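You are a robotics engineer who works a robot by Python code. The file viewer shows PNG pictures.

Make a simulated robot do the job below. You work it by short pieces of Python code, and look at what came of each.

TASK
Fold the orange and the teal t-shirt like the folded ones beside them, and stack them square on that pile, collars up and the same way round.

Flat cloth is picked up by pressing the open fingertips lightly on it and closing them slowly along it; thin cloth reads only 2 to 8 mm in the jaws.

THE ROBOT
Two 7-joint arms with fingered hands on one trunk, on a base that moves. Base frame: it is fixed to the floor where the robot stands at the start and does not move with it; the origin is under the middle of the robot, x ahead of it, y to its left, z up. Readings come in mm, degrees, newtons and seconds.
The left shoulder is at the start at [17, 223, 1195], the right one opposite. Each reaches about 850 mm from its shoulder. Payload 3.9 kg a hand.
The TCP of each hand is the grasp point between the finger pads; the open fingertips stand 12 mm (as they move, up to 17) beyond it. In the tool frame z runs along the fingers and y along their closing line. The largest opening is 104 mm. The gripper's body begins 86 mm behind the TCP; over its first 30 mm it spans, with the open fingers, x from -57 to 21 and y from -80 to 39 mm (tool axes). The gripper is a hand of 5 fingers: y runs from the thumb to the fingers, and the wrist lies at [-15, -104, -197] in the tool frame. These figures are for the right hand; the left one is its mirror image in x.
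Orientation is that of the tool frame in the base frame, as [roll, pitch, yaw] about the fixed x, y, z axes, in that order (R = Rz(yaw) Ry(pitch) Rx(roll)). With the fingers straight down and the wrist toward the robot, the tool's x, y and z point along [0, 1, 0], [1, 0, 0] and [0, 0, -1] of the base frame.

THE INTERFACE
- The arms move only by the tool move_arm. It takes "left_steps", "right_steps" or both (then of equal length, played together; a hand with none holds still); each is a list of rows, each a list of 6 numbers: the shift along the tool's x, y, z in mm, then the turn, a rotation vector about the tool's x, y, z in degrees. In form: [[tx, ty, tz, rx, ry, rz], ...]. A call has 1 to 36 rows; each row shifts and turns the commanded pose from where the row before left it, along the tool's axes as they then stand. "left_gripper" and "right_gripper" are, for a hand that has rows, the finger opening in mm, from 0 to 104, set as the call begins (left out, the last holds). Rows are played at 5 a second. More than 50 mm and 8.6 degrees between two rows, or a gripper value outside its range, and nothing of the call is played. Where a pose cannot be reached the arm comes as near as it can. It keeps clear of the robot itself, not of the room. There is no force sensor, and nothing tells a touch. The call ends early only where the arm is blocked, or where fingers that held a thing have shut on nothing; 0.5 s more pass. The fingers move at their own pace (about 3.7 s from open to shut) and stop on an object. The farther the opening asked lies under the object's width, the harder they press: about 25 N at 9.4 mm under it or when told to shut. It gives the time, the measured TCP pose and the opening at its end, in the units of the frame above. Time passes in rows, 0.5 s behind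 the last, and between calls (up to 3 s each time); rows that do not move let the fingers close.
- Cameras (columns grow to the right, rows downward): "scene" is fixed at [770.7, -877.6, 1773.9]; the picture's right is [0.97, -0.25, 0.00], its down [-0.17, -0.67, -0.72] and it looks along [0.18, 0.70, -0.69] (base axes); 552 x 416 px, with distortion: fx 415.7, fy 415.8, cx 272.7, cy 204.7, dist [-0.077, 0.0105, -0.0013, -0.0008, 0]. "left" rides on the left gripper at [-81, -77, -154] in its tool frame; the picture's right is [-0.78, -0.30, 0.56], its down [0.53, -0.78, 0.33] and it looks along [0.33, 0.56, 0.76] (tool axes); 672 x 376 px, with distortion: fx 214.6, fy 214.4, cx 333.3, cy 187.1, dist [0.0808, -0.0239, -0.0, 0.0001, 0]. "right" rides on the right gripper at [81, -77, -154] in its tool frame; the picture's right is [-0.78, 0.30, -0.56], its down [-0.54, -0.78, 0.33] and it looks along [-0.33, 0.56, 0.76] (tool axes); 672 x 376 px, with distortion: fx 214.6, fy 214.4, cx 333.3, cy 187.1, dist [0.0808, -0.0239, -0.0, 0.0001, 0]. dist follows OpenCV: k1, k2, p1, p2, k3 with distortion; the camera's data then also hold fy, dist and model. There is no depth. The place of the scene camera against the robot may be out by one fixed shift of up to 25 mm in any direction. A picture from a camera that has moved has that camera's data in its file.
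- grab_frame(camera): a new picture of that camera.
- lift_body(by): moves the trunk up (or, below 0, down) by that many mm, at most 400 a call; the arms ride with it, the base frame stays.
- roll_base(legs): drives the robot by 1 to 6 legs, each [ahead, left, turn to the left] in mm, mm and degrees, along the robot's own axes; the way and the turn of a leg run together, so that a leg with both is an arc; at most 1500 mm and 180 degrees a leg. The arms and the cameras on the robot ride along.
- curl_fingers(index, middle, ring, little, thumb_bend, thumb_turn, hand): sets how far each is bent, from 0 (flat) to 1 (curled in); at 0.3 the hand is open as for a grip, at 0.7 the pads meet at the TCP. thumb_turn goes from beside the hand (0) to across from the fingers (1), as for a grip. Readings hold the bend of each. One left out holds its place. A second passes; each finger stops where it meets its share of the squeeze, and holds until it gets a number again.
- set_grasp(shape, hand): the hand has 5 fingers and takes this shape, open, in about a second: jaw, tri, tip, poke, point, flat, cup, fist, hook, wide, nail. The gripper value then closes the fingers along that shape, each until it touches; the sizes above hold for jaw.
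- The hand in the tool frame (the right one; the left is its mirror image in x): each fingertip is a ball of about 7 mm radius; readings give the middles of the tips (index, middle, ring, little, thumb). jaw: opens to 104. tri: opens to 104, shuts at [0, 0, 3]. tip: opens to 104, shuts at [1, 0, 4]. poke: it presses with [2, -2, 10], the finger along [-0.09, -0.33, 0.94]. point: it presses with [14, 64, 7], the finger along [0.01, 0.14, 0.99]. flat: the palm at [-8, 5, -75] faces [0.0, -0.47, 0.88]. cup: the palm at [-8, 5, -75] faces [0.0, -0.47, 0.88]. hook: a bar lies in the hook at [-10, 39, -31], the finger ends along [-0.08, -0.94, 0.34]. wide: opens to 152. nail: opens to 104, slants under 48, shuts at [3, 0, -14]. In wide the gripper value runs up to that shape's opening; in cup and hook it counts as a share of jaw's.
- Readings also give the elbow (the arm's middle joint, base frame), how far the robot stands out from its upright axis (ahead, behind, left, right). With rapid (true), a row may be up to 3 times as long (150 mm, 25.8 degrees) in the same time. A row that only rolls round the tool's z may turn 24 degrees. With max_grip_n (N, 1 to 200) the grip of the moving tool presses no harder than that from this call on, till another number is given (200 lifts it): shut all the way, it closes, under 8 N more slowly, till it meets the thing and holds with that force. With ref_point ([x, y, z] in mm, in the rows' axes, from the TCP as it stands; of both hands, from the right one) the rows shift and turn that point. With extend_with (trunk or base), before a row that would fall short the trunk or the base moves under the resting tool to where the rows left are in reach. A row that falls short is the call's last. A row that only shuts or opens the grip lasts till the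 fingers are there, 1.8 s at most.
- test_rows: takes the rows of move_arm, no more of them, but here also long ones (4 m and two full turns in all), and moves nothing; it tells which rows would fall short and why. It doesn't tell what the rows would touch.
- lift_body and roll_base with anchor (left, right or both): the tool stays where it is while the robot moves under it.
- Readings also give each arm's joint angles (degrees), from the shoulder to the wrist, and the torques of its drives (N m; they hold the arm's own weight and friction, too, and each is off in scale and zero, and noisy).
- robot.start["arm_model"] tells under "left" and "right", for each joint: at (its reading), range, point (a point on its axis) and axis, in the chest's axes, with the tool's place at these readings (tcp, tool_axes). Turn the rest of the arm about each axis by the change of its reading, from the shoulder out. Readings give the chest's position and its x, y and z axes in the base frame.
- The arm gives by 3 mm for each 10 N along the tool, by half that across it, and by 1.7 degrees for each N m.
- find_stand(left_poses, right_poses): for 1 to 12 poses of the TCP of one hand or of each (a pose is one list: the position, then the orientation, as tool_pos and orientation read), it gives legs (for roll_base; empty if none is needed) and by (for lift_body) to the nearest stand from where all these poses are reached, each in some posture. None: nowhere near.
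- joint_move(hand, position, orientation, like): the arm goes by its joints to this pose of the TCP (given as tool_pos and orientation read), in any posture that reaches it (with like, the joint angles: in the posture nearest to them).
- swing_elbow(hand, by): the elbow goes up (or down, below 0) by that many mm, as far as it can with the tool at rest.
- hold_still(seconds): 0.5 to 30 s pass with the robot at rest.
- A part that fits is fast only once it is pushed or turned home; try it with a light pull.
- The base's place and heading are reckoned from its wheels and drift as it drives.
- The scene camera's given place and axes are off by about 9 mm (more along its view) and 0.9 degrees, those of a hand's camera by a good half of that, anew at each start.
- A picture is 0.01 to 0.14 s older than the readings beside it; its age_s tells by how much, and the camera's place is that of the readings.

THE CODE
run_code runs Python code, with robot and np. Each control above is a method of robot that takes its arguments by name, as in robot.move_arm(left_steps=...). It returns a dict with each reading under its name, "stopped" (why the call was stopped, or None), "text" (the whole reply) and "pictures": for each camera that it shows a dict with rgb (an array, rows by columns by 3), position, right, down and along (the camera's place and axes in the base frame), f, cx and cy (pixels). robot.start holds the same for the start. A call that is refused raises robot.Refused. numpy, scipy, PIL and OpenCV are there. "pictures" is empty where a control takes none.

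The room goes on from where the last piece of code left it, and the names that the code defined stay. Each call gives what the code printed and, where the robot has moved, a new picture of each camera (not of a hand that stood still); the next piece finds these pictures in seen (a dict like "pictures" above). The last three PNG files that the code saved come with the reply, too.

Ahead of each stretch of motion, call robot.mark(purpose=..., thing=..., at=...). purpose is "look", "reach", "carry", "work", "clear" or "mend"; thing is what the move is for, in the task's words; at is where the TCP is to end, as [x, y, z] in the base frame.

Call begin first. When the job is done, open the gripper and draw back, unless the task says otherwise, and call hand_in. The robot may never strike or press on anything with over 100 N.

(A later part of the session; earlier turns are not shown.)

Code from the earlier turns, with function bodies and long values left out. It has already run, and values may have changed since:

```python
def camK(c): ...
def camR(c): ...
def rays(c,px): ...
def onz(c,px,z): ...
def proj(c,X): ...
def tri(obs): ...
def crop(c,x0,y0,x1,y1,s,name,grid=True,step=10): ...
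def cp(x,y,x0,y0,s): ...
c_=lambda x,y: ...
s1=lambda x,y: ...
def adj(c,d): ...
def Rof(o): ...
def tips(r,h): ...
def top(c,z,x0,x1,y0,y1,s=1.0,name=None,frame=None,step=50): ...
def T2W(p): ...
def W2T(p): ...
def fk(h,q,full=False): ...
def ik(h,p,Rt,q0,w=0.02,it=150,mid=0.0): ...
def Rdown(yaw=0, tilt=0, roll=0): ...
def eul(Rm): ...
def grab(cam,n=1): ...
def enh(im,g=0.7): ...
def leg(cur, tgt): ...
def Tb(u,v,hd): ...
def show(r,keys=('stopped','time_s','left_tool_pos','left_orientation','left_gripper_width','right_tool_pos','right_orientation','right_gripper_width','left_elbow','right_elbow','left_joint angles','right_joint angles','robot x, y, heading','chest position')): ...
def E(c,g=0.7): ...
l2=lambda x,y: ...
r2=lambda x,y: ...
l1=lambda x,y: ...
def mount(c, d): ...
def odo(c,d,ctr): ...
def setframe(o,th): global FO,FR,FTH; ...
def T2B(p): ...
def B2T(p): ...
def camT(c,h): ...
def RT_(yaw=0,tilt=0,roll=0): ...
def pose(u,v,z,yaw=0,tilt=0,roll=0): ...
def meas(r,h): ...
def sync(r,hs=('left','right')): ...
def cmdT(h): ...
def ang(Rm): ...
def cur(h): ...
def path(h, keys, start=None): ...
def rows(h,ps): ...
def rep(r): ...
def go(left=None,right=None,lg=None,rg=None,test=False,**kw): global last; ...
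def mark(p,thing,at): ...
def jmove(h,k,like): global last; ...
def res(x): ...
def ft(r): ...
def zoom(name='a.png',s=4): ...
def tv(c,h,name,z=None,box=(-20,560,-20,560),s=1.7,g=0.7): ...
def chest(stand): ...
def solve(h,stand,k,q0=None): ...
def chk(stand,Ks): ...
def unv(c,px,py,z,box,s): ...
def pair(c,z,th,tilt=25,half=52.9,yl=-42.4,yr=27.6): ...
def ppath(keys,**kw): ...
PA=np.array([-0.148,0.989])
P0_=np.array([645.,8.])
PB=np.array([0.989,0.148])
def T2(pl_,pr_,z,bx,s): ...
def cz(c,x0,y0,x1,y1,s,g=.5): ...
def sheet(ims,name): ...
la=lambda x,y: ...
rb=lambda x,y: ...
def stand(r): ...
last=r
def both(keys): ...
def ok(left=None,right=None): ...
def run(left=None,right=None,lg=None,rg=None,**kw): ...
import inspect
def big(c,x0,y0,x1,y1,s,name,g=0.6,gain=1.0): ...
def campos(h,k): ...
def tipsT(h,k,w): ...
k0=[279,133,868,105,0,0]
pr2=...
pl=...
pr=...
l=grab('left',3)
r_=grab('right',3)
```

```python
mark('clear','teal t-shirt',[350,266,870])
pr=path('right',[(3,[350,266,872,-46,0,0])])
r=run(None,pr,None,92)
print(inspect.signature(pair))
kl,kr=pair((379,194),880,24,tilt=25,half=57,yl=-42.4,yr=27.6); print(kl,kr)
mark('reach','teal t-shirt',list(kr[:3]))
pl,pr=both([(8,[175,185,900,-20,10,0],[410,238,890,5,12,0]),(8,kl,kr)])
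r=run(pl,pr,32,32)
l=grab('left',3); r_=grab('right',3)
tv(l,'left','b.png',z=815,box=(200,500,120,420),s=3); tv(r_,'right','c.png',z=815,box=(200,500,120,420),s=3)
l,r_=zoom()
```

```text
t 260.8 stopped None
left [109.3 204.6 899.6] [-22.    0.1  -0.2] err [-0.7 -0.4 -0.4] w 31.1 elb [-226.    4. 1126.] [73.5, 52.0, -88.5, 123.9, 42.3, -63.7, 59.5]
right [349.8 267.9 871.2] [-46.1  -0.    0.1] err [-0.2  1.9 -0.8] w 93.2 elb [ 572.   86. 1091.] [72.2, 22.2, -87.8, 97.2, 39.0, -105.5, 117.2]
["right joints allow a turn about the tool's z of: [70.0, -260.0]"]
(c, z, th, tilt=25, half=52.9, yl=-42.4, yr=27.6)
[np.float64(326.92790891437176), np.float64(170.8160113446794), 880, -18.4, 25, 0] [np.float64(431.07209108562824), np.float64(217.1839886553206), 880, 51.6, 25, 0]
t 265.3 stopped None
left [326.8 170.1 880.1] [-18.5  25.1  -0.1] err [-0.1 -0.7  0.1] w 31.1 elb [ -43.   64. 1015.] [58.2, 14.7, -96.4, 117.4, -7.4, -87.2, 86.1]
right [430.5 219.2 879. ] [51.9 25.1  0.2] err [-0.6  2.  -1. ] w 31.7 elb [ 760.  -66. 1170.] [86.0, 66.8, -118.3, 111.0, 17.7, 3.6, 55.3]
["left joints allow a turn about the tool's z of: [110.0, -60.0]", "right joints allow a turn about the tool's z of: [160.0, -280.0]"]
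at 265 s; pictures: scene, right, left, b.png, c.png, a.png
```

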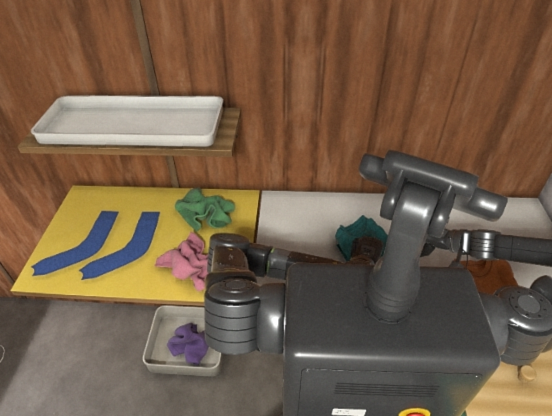

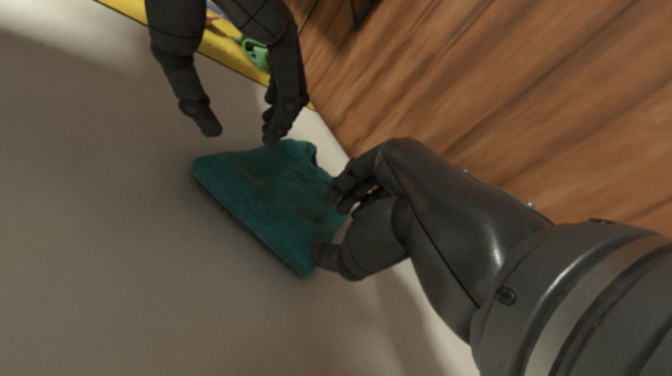

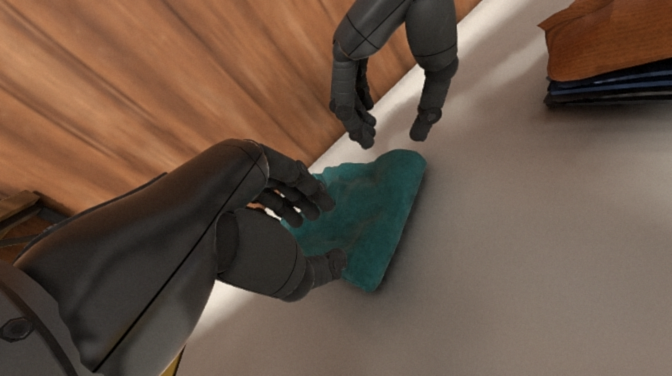

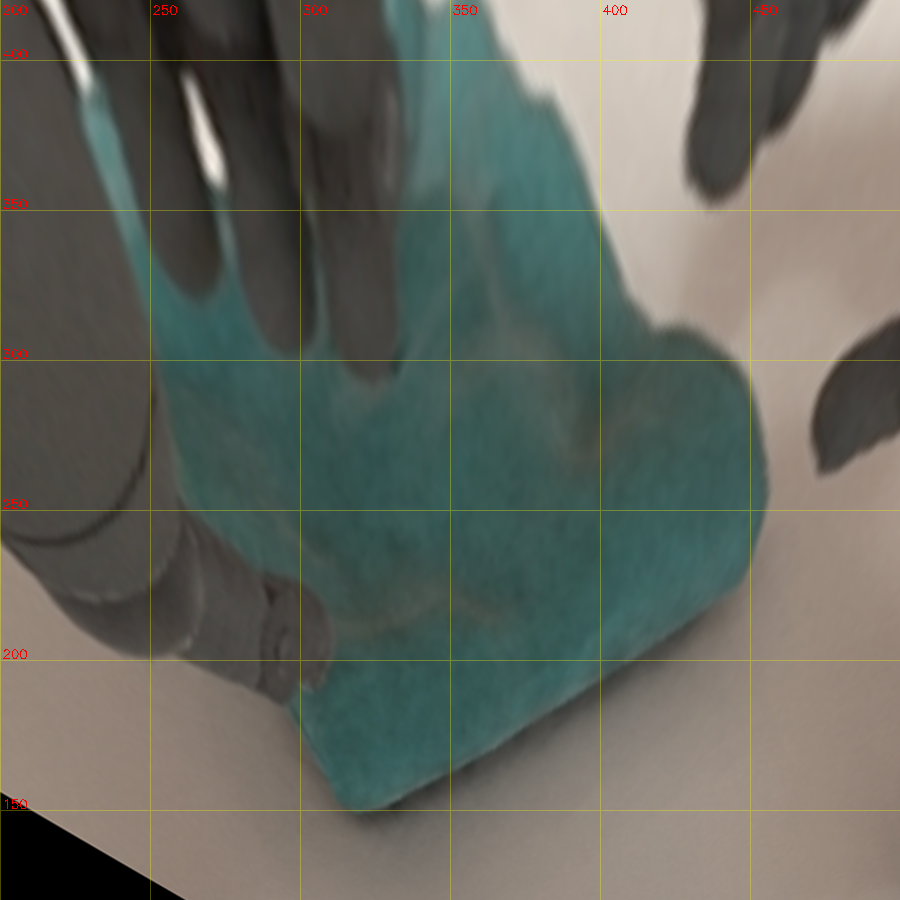

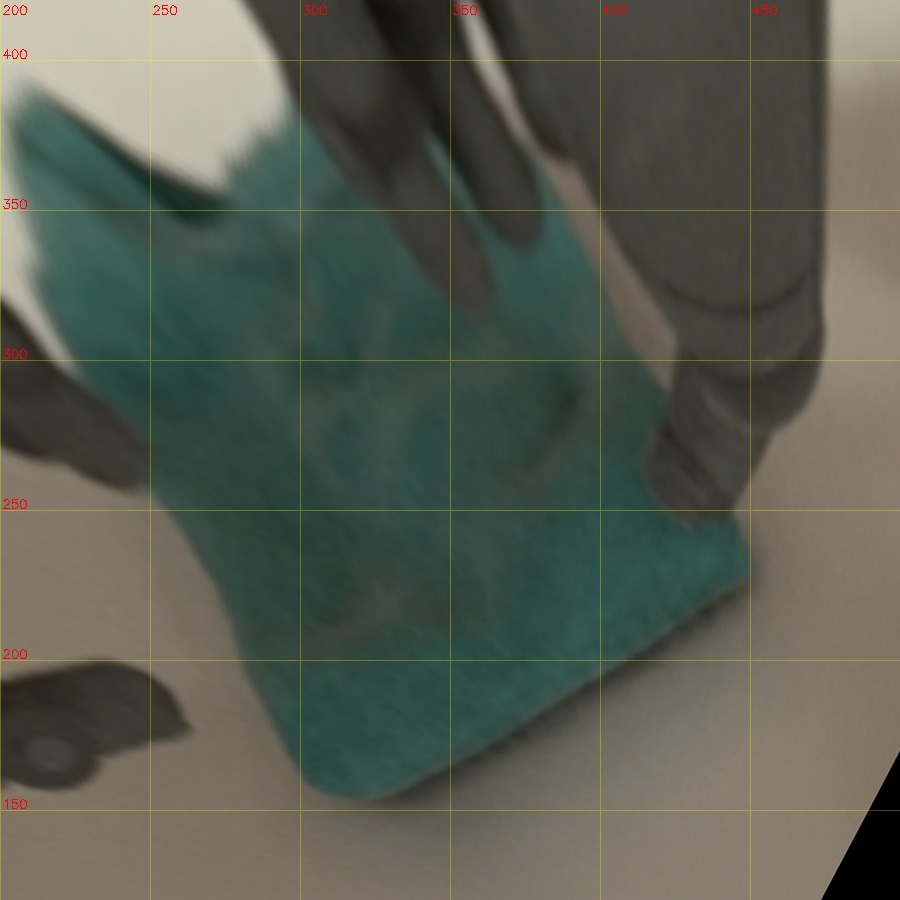

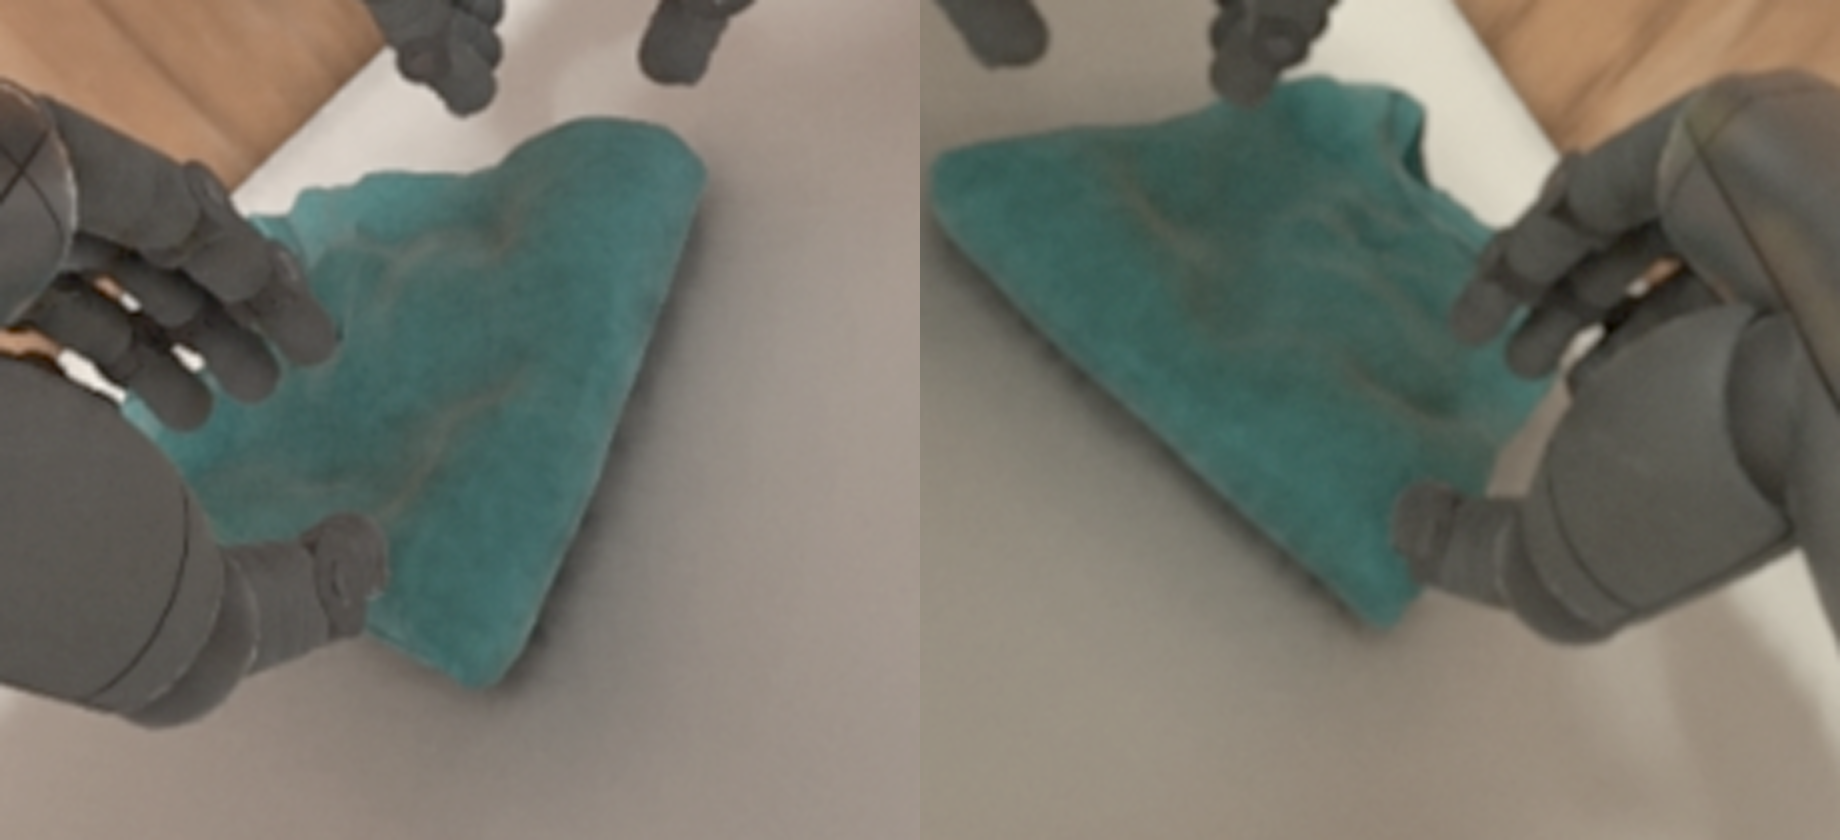

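```python
KW=dict(tilt=25,half=57,yl=-42.4,yr=27.6)
mark('reach','teal t-shirt',[376,198,822])
pl,pr=ppath([(4,((378,195),842,29.8)),(3,((376,198),822,29.8))],**KW)
r=run(pl,pr,32,32)
l,r_=zoom()
```

```text
t 267.2 stopped None
left [325.9 168.9 821.9] [-12.4  24.9   0. ] err [-0.6 -0.8 -0.1] w 31.1 elb [-26.  47. 987.] [52.8, 11.6, -100.4, 108.6, -13.8, -88.3, 92.8]
right [425.  228.6 822.6] [57.6 24.9  0.2] err [-0.5  2.3  0.6] w 31.6 elb [ 741.  -38. 1140.] [76.8, 60.0, -115.3, 99.0, 17.1, 12.8, 50.8]
["left joints allow a turn about the tool's z of: [170.0, -60.0]", "right joints allow a turn about the tool's z of: [180.0, -260.0]"]
at 267 s; pictures: scene, right, left, a.png
```

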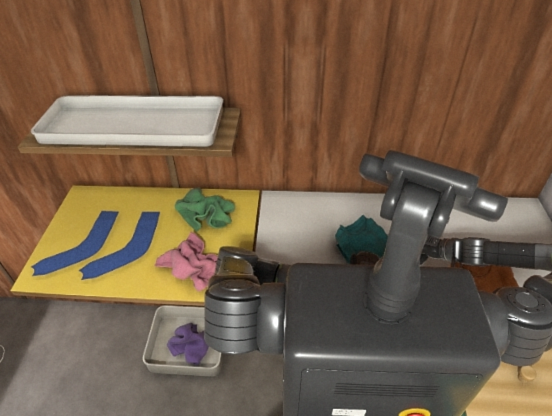

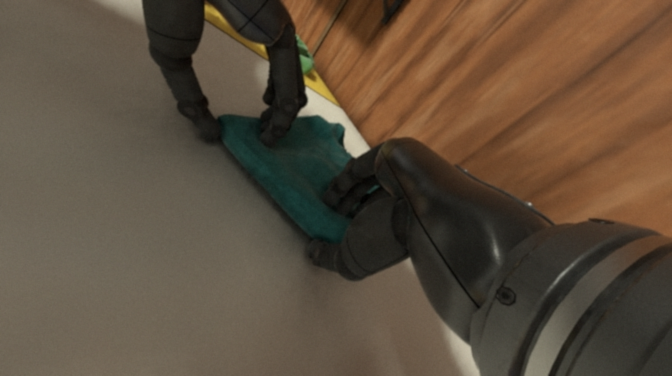

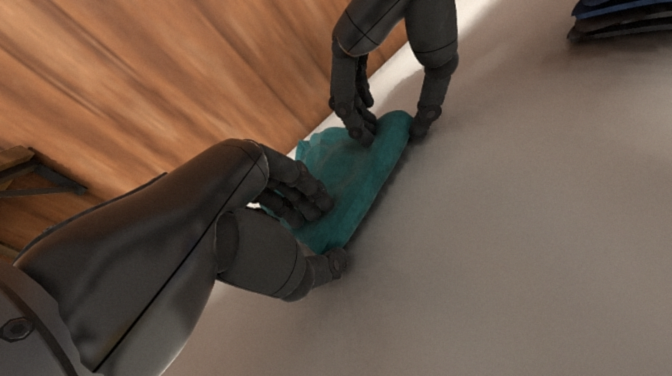

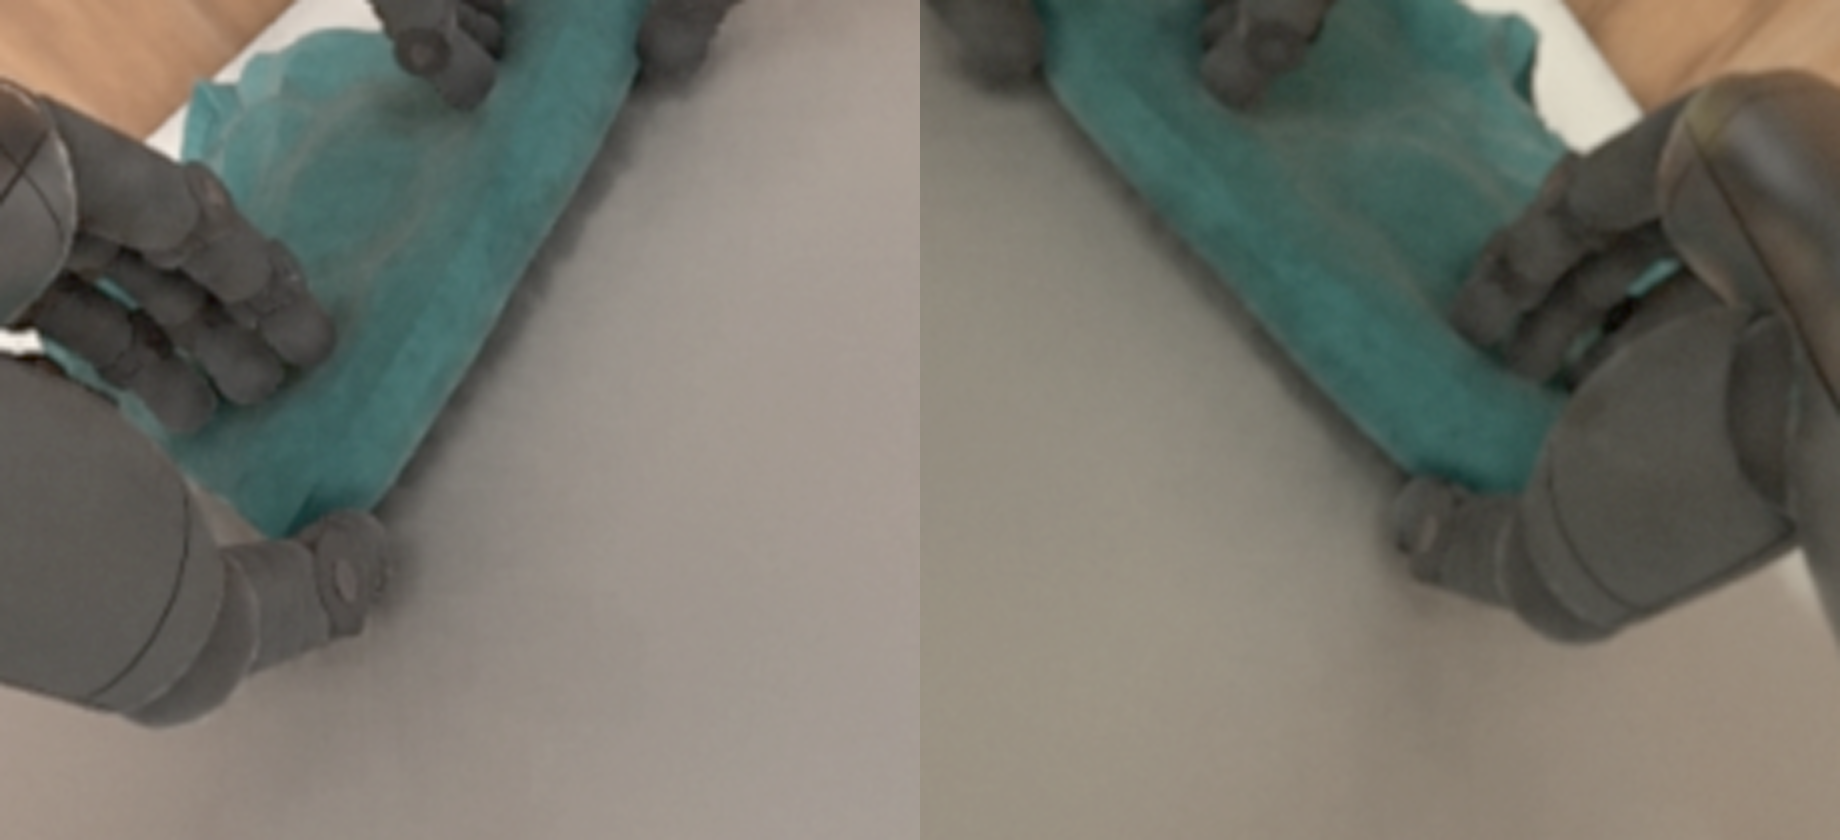

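```python
ax=np.array([-np.sin(np.radians(29.8)),np.cos(np.radians(29.8))]); c0=np.array([376,198.])
mark('work','teal t-shirt',[374,202,817.5])
pl,pr=ppath([(7,(tuple(c0+4.5*ax),817.5,29.8)),(2,(tuple(c0+4.5*ax),817.5,29.8))],**KW)
r=run(pl,pr,0,0)
mark('carry','teal t-shirt',[366,215,880])
pl,pr=ppath([(5,(tuple(c0+18*ax),880,29.8))],**KW)
r=run(pl,pr,0,0)
print(last['left_fingertips'],last['right_fingertips'])
l,r_=zoom()
st=stand(last); st2=(st[0],st[1],st[2]-32)
K=[]
for s,z in [(198,1075),(134,1013),(72,957),(15,893)]:
    kl,kr=pair(tuple(P0_+s*PA),z,8,**KW); K.append((f's{s}',kl,kr))
chk(st2,K)
kl,kr=pair((340,300),1085,20,**KW); chk(st,[('up',kl,kr)])
```

```text
t 269.4 stopped None
left [324.5 173.5 819.7] [-12.4  25.2  -0.1] err [ 0.2 -0.1  2.2] w 0.0 elb [-27.  47. 987.] [52.7, 11.9, -100.2, 107.9, -14.1, -87.3, 92.9]
right [421.8 232.2 819.3] [57.6 25.2  0.1] err [-1.4  2.   1.8] w 0.0 elb [ 738.  -35. 1136.] [75.8, 59.1, -114.4, 97.8, 17.3, 13.2, 50.3]
["left joints allow a turn about the tool's z of: [110.0, -60.0]", "right joints allow a turn about the tool's z of: [180.0, -260.0]"]
t 271.1 stopped None
left [317.1 185.  880.2] [-12.4  24.9   0. ] err [-0.5 -0.3  0.2] w 0.0 elb [ -36.   65. 1014.] [58.0, 13.4, -95.1, 115.1, -6.9, -91.4, 88.0]
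right [415.6 244.7 879.3] [57.5 24.9  0.2] err [-0.9  2.7 -0.7] w 0.0 elb [ 739.  -28. 1184.] [91.9, 59.2, -124.7, 103.0, 16.0, 11.3, 59.7]
["left joints allow a turn about the tool's z of: [110.0, -50.0]", "right joints allow a turn about the tool's z of: [170.0, -280.0]"]
[[-7.4, 5.4, 5.0], [6.0, 6.5, 6.3], [27.5, -0.1, 0.1], [42.9, 1.6, -12.0], [-2.5, -10.6, 3.8]] [[9.6, 8.3, 4.5], [-13.8, 4.8, 4.6], [-28.2, 0.3, -0.3], [-43.0, 1.4, -12.1], [3.7, -9.1, 4.1]]
s198   | l e0 [ 78  11 -74 106  18 -97  75] elb [ 195  204 1127] | r e0 [ 110   39 -121   72   -8   42  103] elb [ 739 -217 1270]
s134   | l e0 [  70    4  -79  108    7 -103   80] elb [ 222  173 1077] | r e0 [  97   53 -108   84  -24   39  106] elb [ 763 -282 1211]
s72    | l e0 [  56   -3  -81  105   -8 -105   77] elb [ 238  116 1008] | r e0 [ 82  63 -95  90 -32  40 103] elb [ 765 -340 1166]
s15    | l e0 [ 36 -10 -79  98 -29 -99  71] elb [226  26 935] | r e0 [ 64  69 -85  92 -31  41  92] elb [ 756 -383 1133]
up     | l e0 [ 80  22 -73 114  29 -79  65] elb [ -87  103 1140] | r e0 [ 64  51 -48 103  83 -51  -6] elb [ 711   -9 1107]
at 272 s; pictures: scene, right, left, a.png
```

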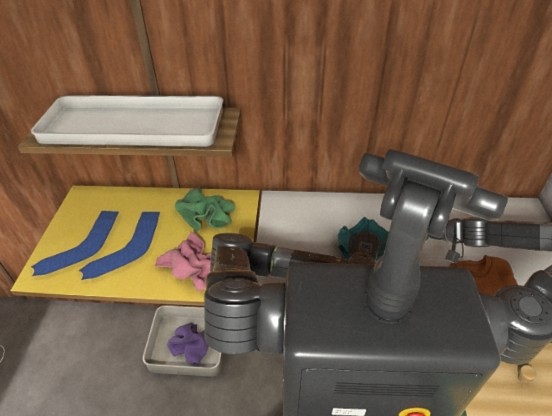

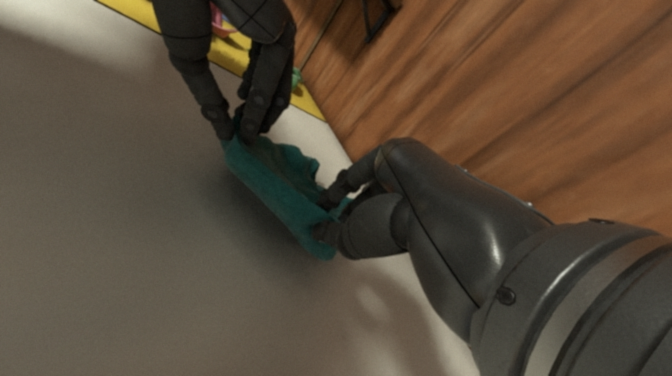

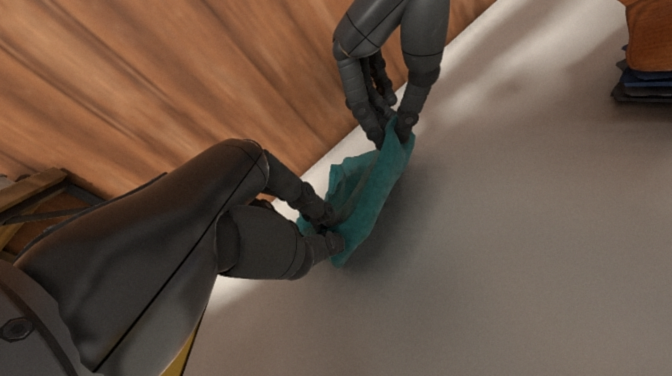

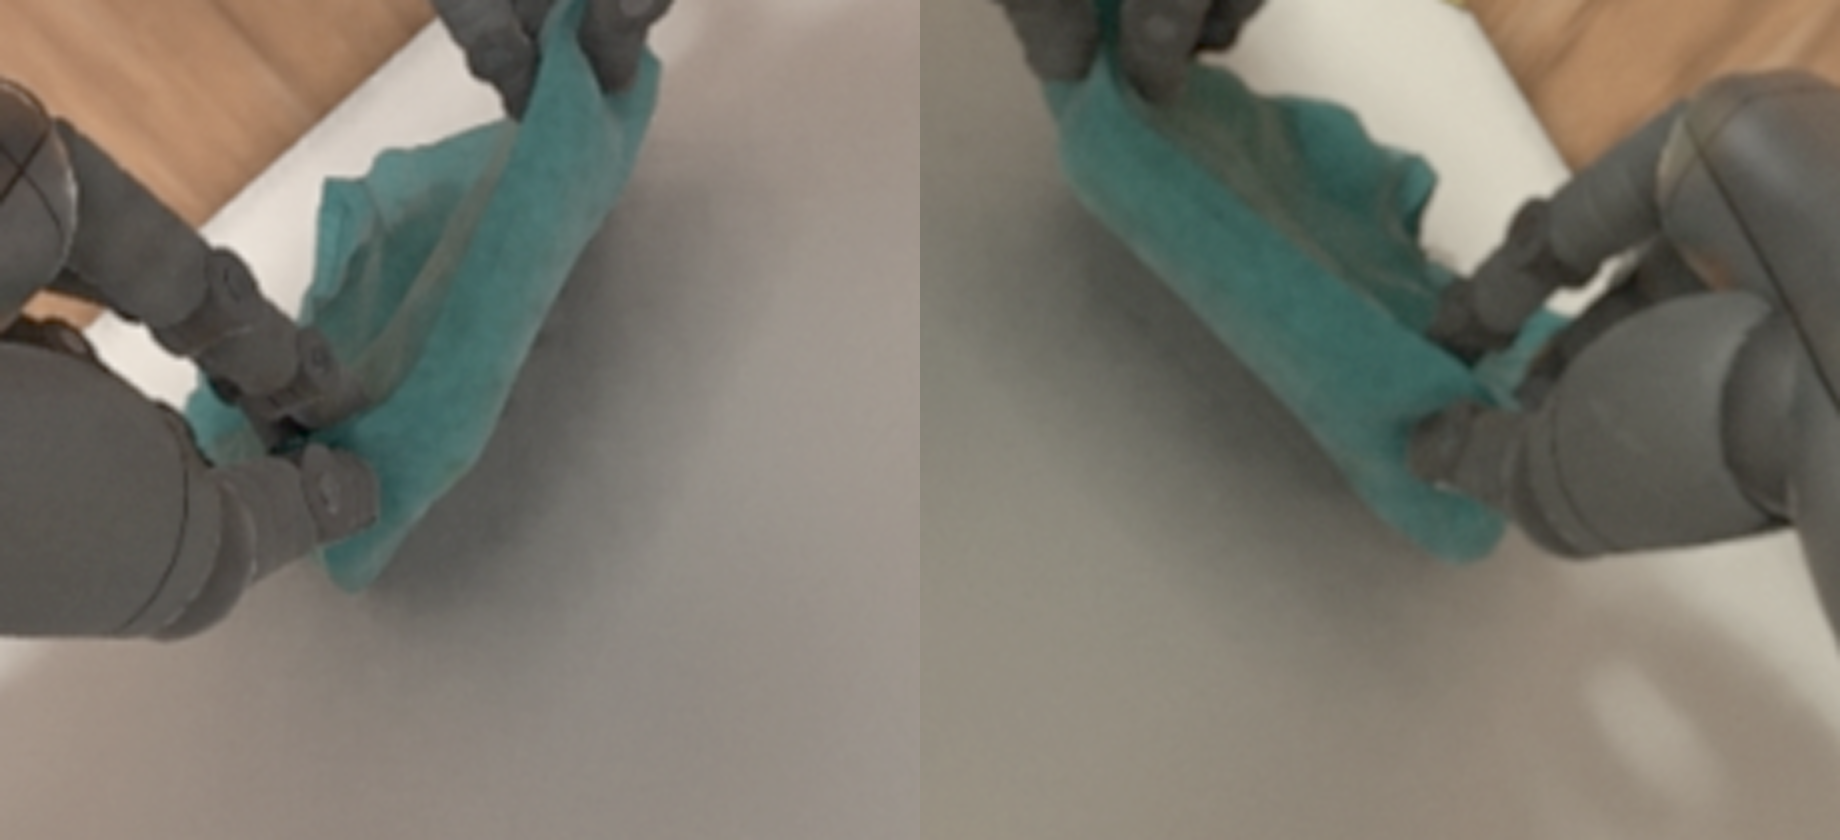

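```python
mark('carry','teal t-shirt',[333,338,1095])
pl,pr=ppath([(4,(tuple(c0+60*ax),960,29.8)),(4,((325,293),1035,32)),(5,((333,336),1095,39))],**KW)
r=run(pl,pr,0,0)
print(last['left_fingertips'],last['right_fingertips'])
l,r_=zoom()
```

```text
t 275.2 stopped None
left [ 288.7  300.2 1094.9] [-3.6 24.9  0.2] err [-0.   0.1 -0.1] w 0.0 elb [ -28.  117. 1141.] [81.1, 11.9, -72.3, 106.9, 21.4, -97.7, 73.9]
right [ 377.3  374.4 1094.2] [66.6 25.2  0.1] err [-0.   2.5 -0.8] w 0.0 elb [ 655.   40. 1295.] [116.2, 37.9, -127.6, 73.1, -1.2, 40.8, 101.2]
["left joints allow a turn about the tool's z of: [230.0, -100.0]", "right joints allow a turn about the tool's z of: [40.0, -60.0]"]
[[-7.4, 5.4, 5.0], [6.0, 6.5, 6.3], [27.5, -0.1, 0.1], [42.9, 1.6, -12.0], [-0.3, -11.1, 3.9]] [[9.6, 8.3, 4.5], [-13.8, 4.8, 4.6], [-28.2, 0.3, -0.3], [-43.0, 1.4, -12.1], [3.2, -7.9, 4.1]]
at 275 s; pictures: scene, right, left, a.png
```

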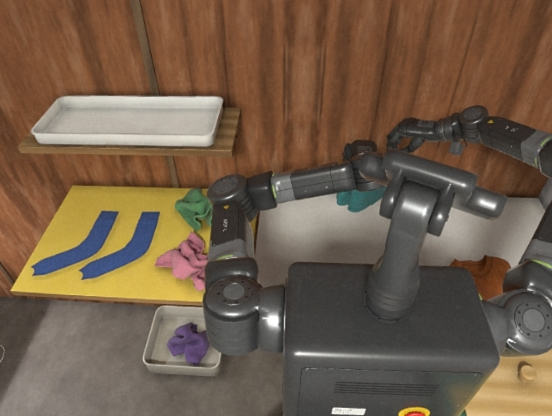

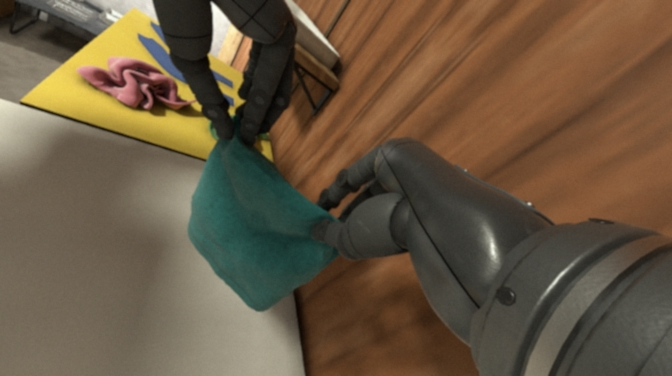

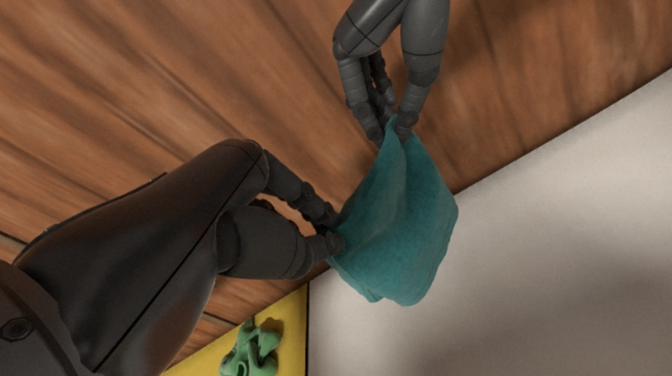

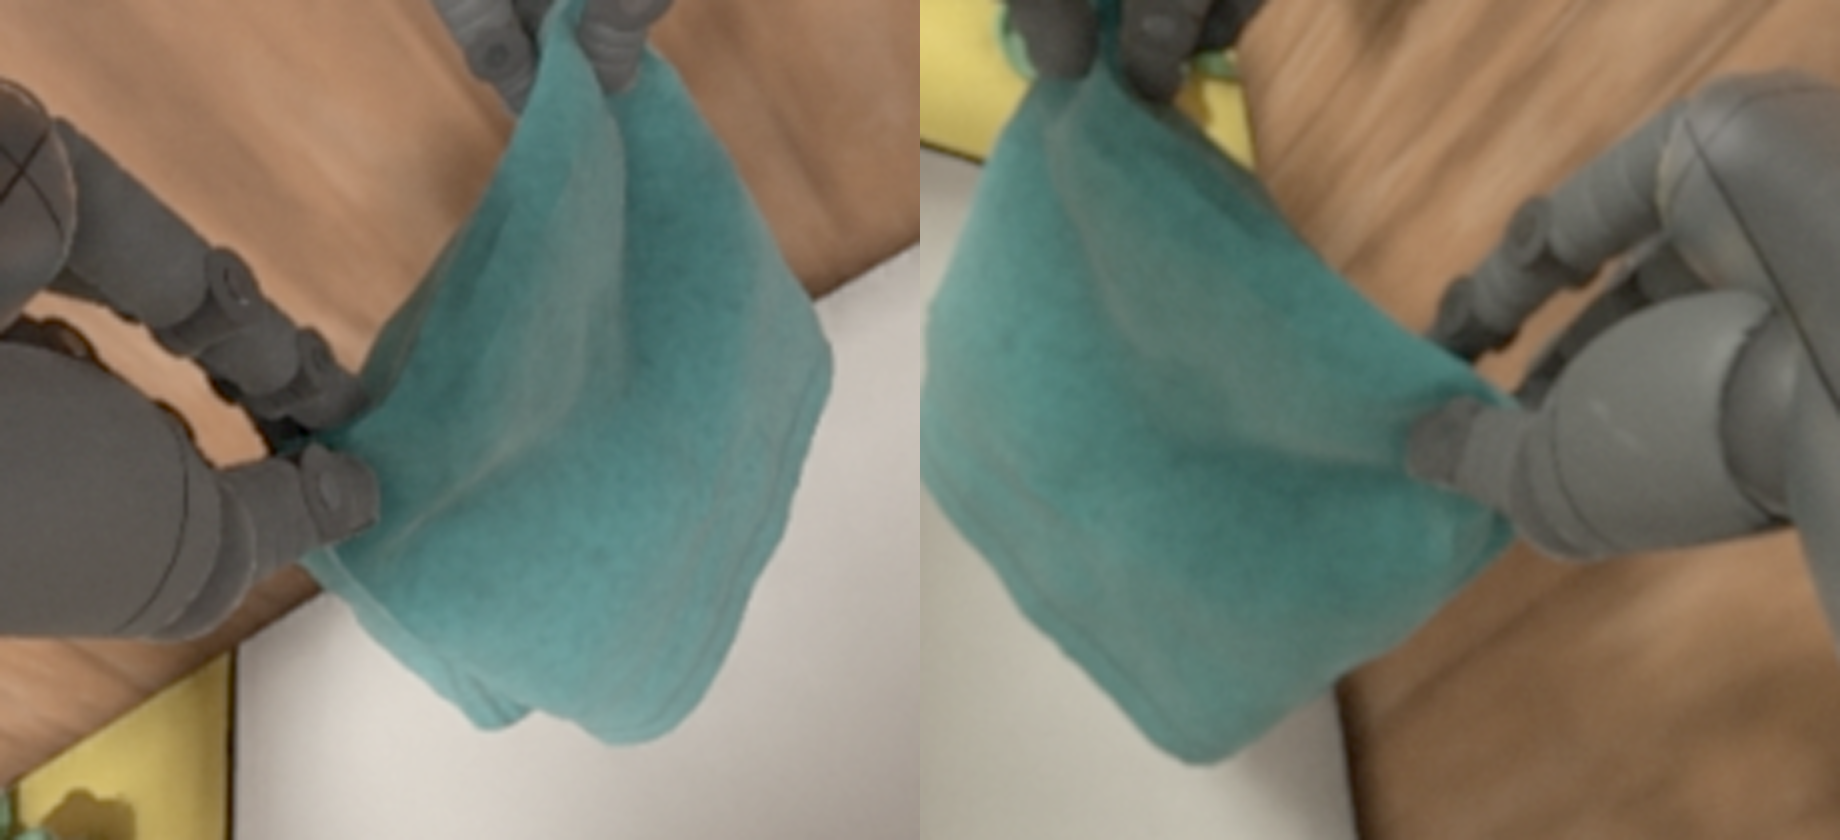

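```python
A=camT(l,'left');B=camT(r_,'right'); s_=grab('scene',4); S=camT(s_,'scene')
print(tri([(A,(408,304)),(B,(190,226))]), tri([(A,(457,212)),(B,(260,309))]))
big(s_,310,130,420,230,9,'a.png',0.8,1.5)
big(l,310,150,480,320,5,'b.png',0.8,1.3)
```

```text
(array([276.18, 311.37, 924.07]), [0.3, 0.3]) (array([387.11, 393.79, 926.68]), [3.4, 3.4])
at 275 s; pictures: a.png, b.png
```

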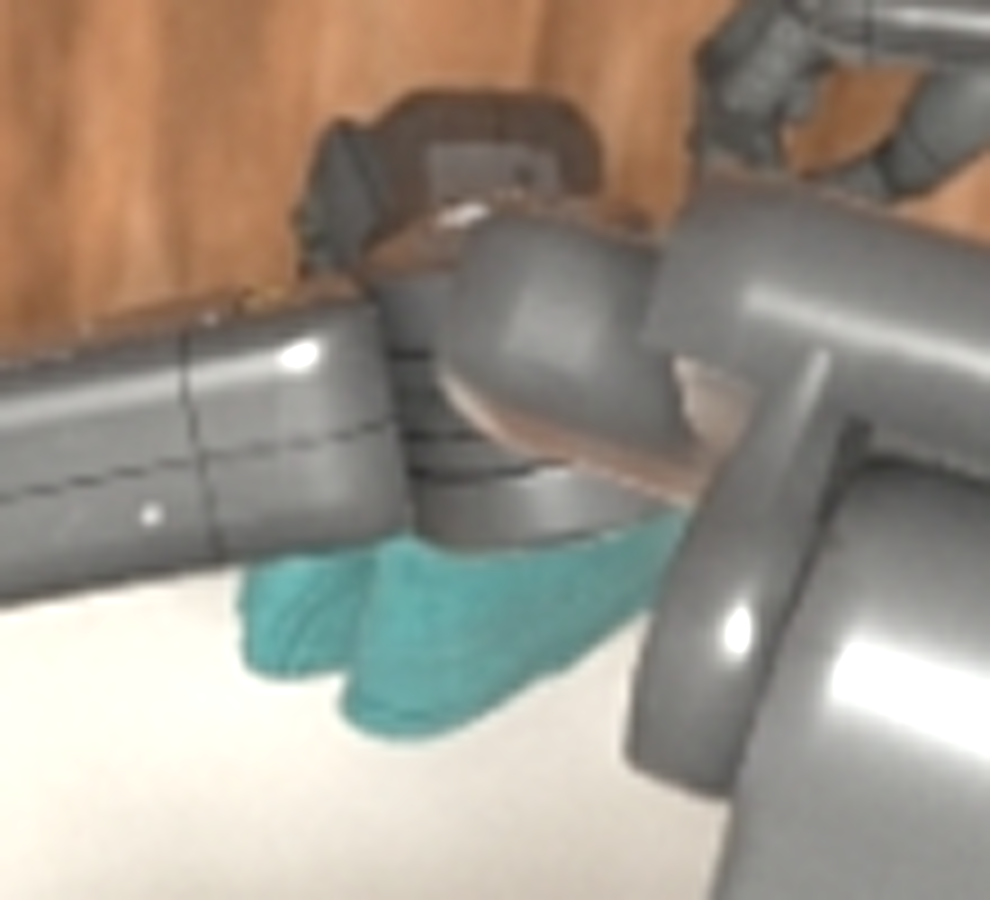

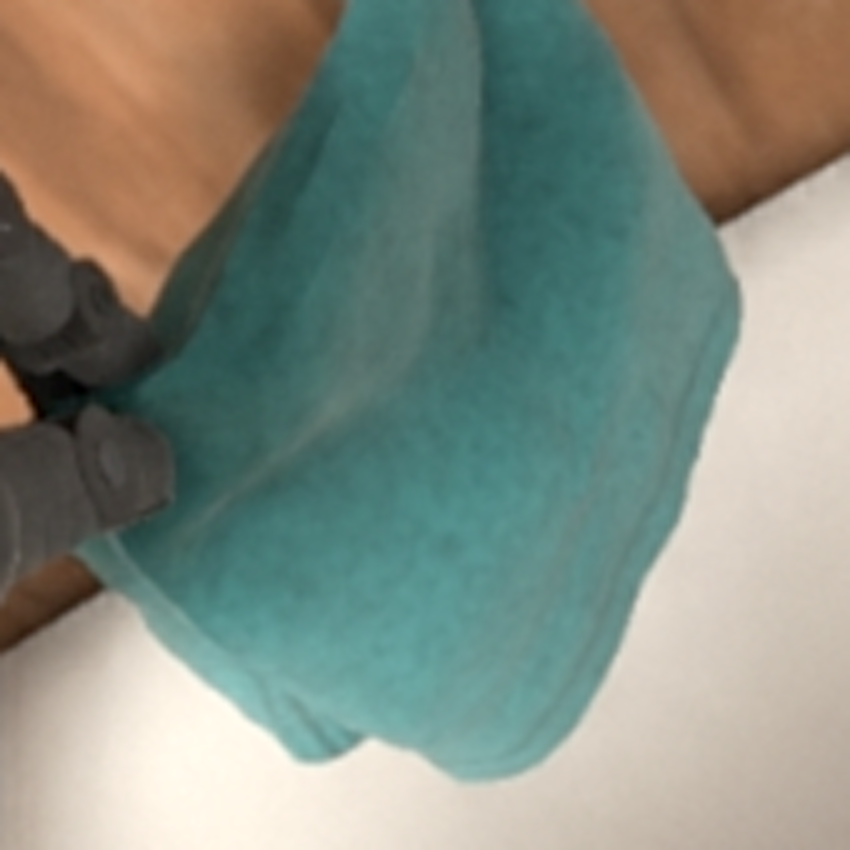

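```python
mark('carry','teal t-shirt',[616,204,1095])
last=robot.roll_base(legs=[[0,0,-32]])
print(last['stopped'],stand(last)); sync(last); print(cur('left'),cur('right'))
l=grab('left',3); r_=grab('right',3)
tv(l,'left','b.png',z=865,box=(480,780,-30,270),s=3); tv(r_,'right','c.png',z=865,box=(480,780,-30,270),s=3)
```

```text
None (np.float64(241.2994378618956), np.float64(-220.914621358022), np.float64(57.580816443447745))
[ 558.9   195.58 1095.    -35.52   25.      0.3 ] [ 673.39  211.67 1094.4    34.68   25.2     0.1 ]
at 280 s; pictures: scene, right, left, b.png, c.png
```

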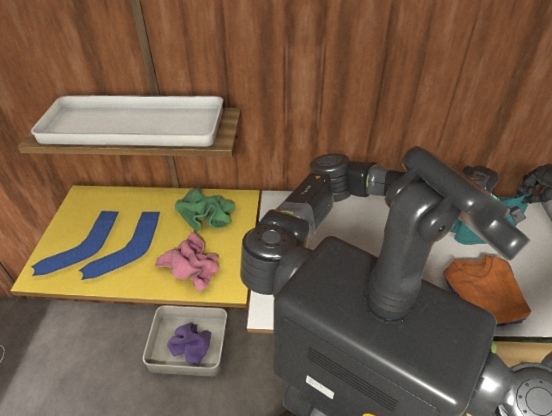

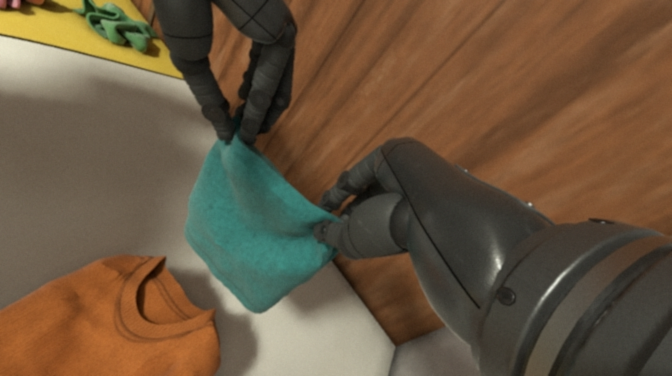

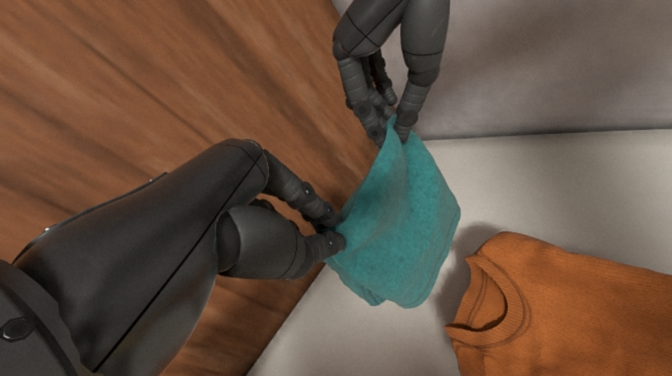

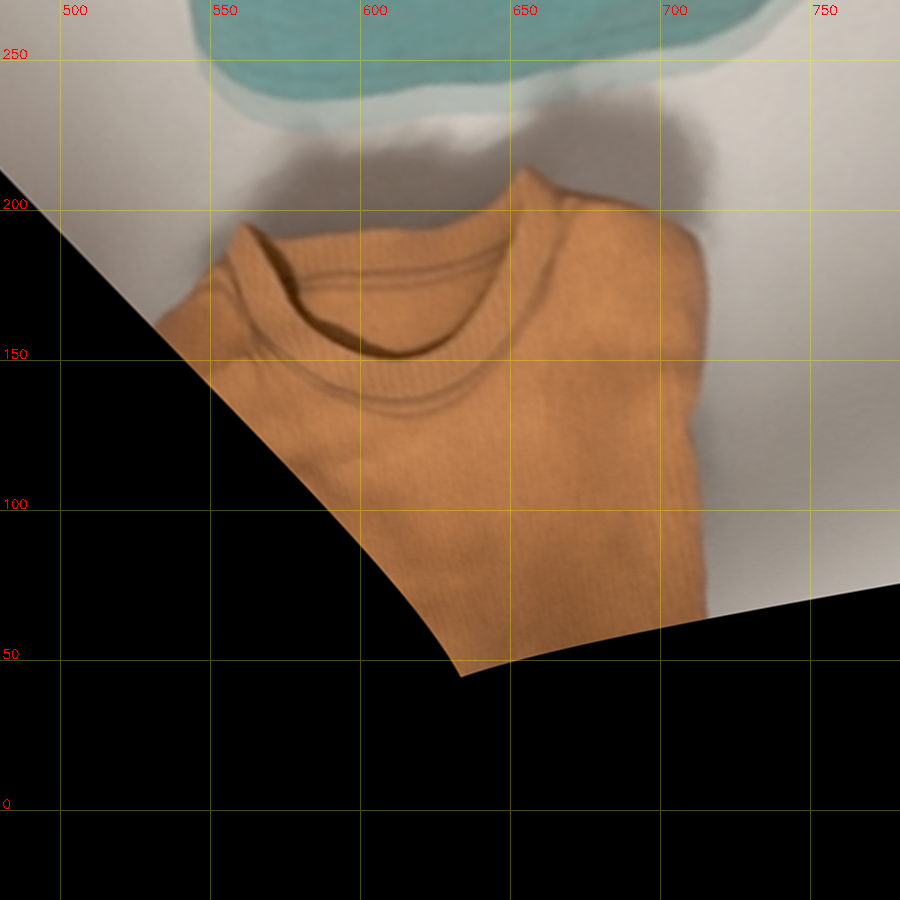

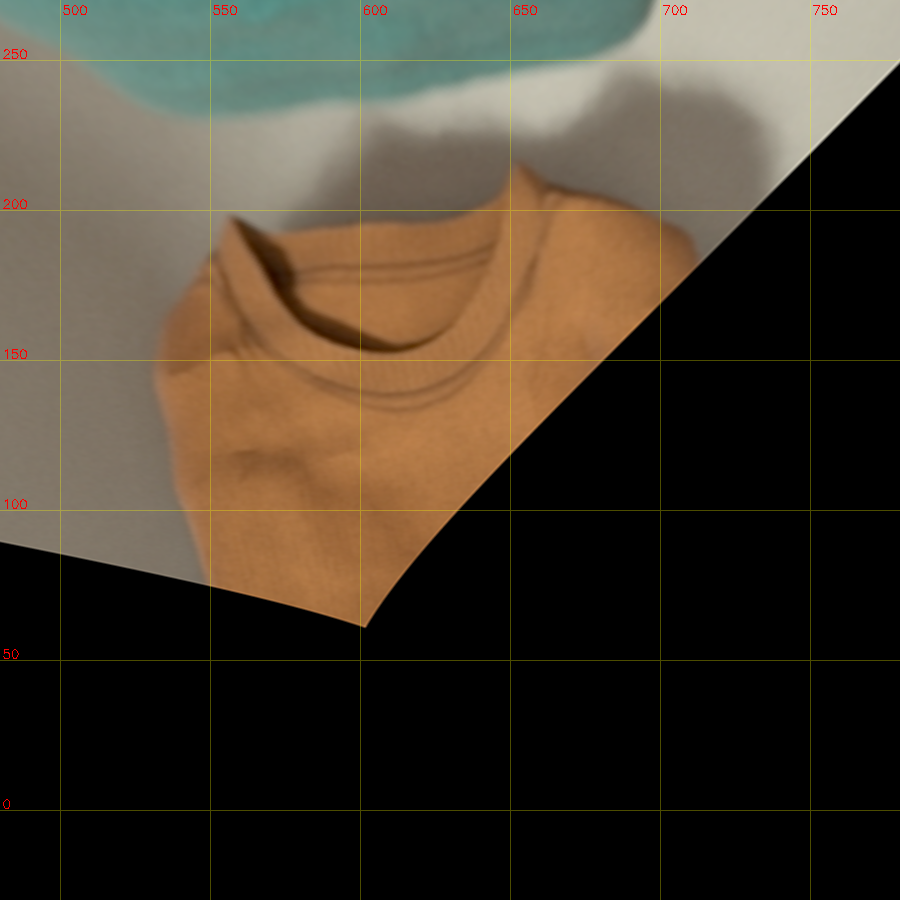

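```python
l=grab('left',2); r_=grab('right',2); s_=grab('scene',4)
A=camT(l,'left');B=camT(r_,'right');S=camT(s_,'scene')
big(l,340,180,480,320,6,'a.png',0.8,1.3); big(r_,170,180,310,320,6,'b.png',0.8,1.3); big(s_,430,170,552,340,6,'c.png',0.8,1.3)
def lp(keys): return [(n,(tuple(P0_+np.array([-3,-1])+s*PA+lat*PB),z,th)) for n,s,z,lat,th in keys]
pl,pr=ppath(lp([(3,190,1072,-3,8.5),(3,160,1043,-4,8.5),(3,132,1015,-3,8.5),(3,102,988,-2,8.5),(3,72,959,-1,8.5),(3,46,931,0,8.5),(3,26,908,0,8.5),(3,14,890,0,8.5)]),**KW)
go(pl,pr,test=True)
```

```text
left 24 max step [15.   0.8]
right 24 max step [15.1  0.7]
every row is in reach
at 280 s; pictures: scene, a.png, b.png, c.png
```

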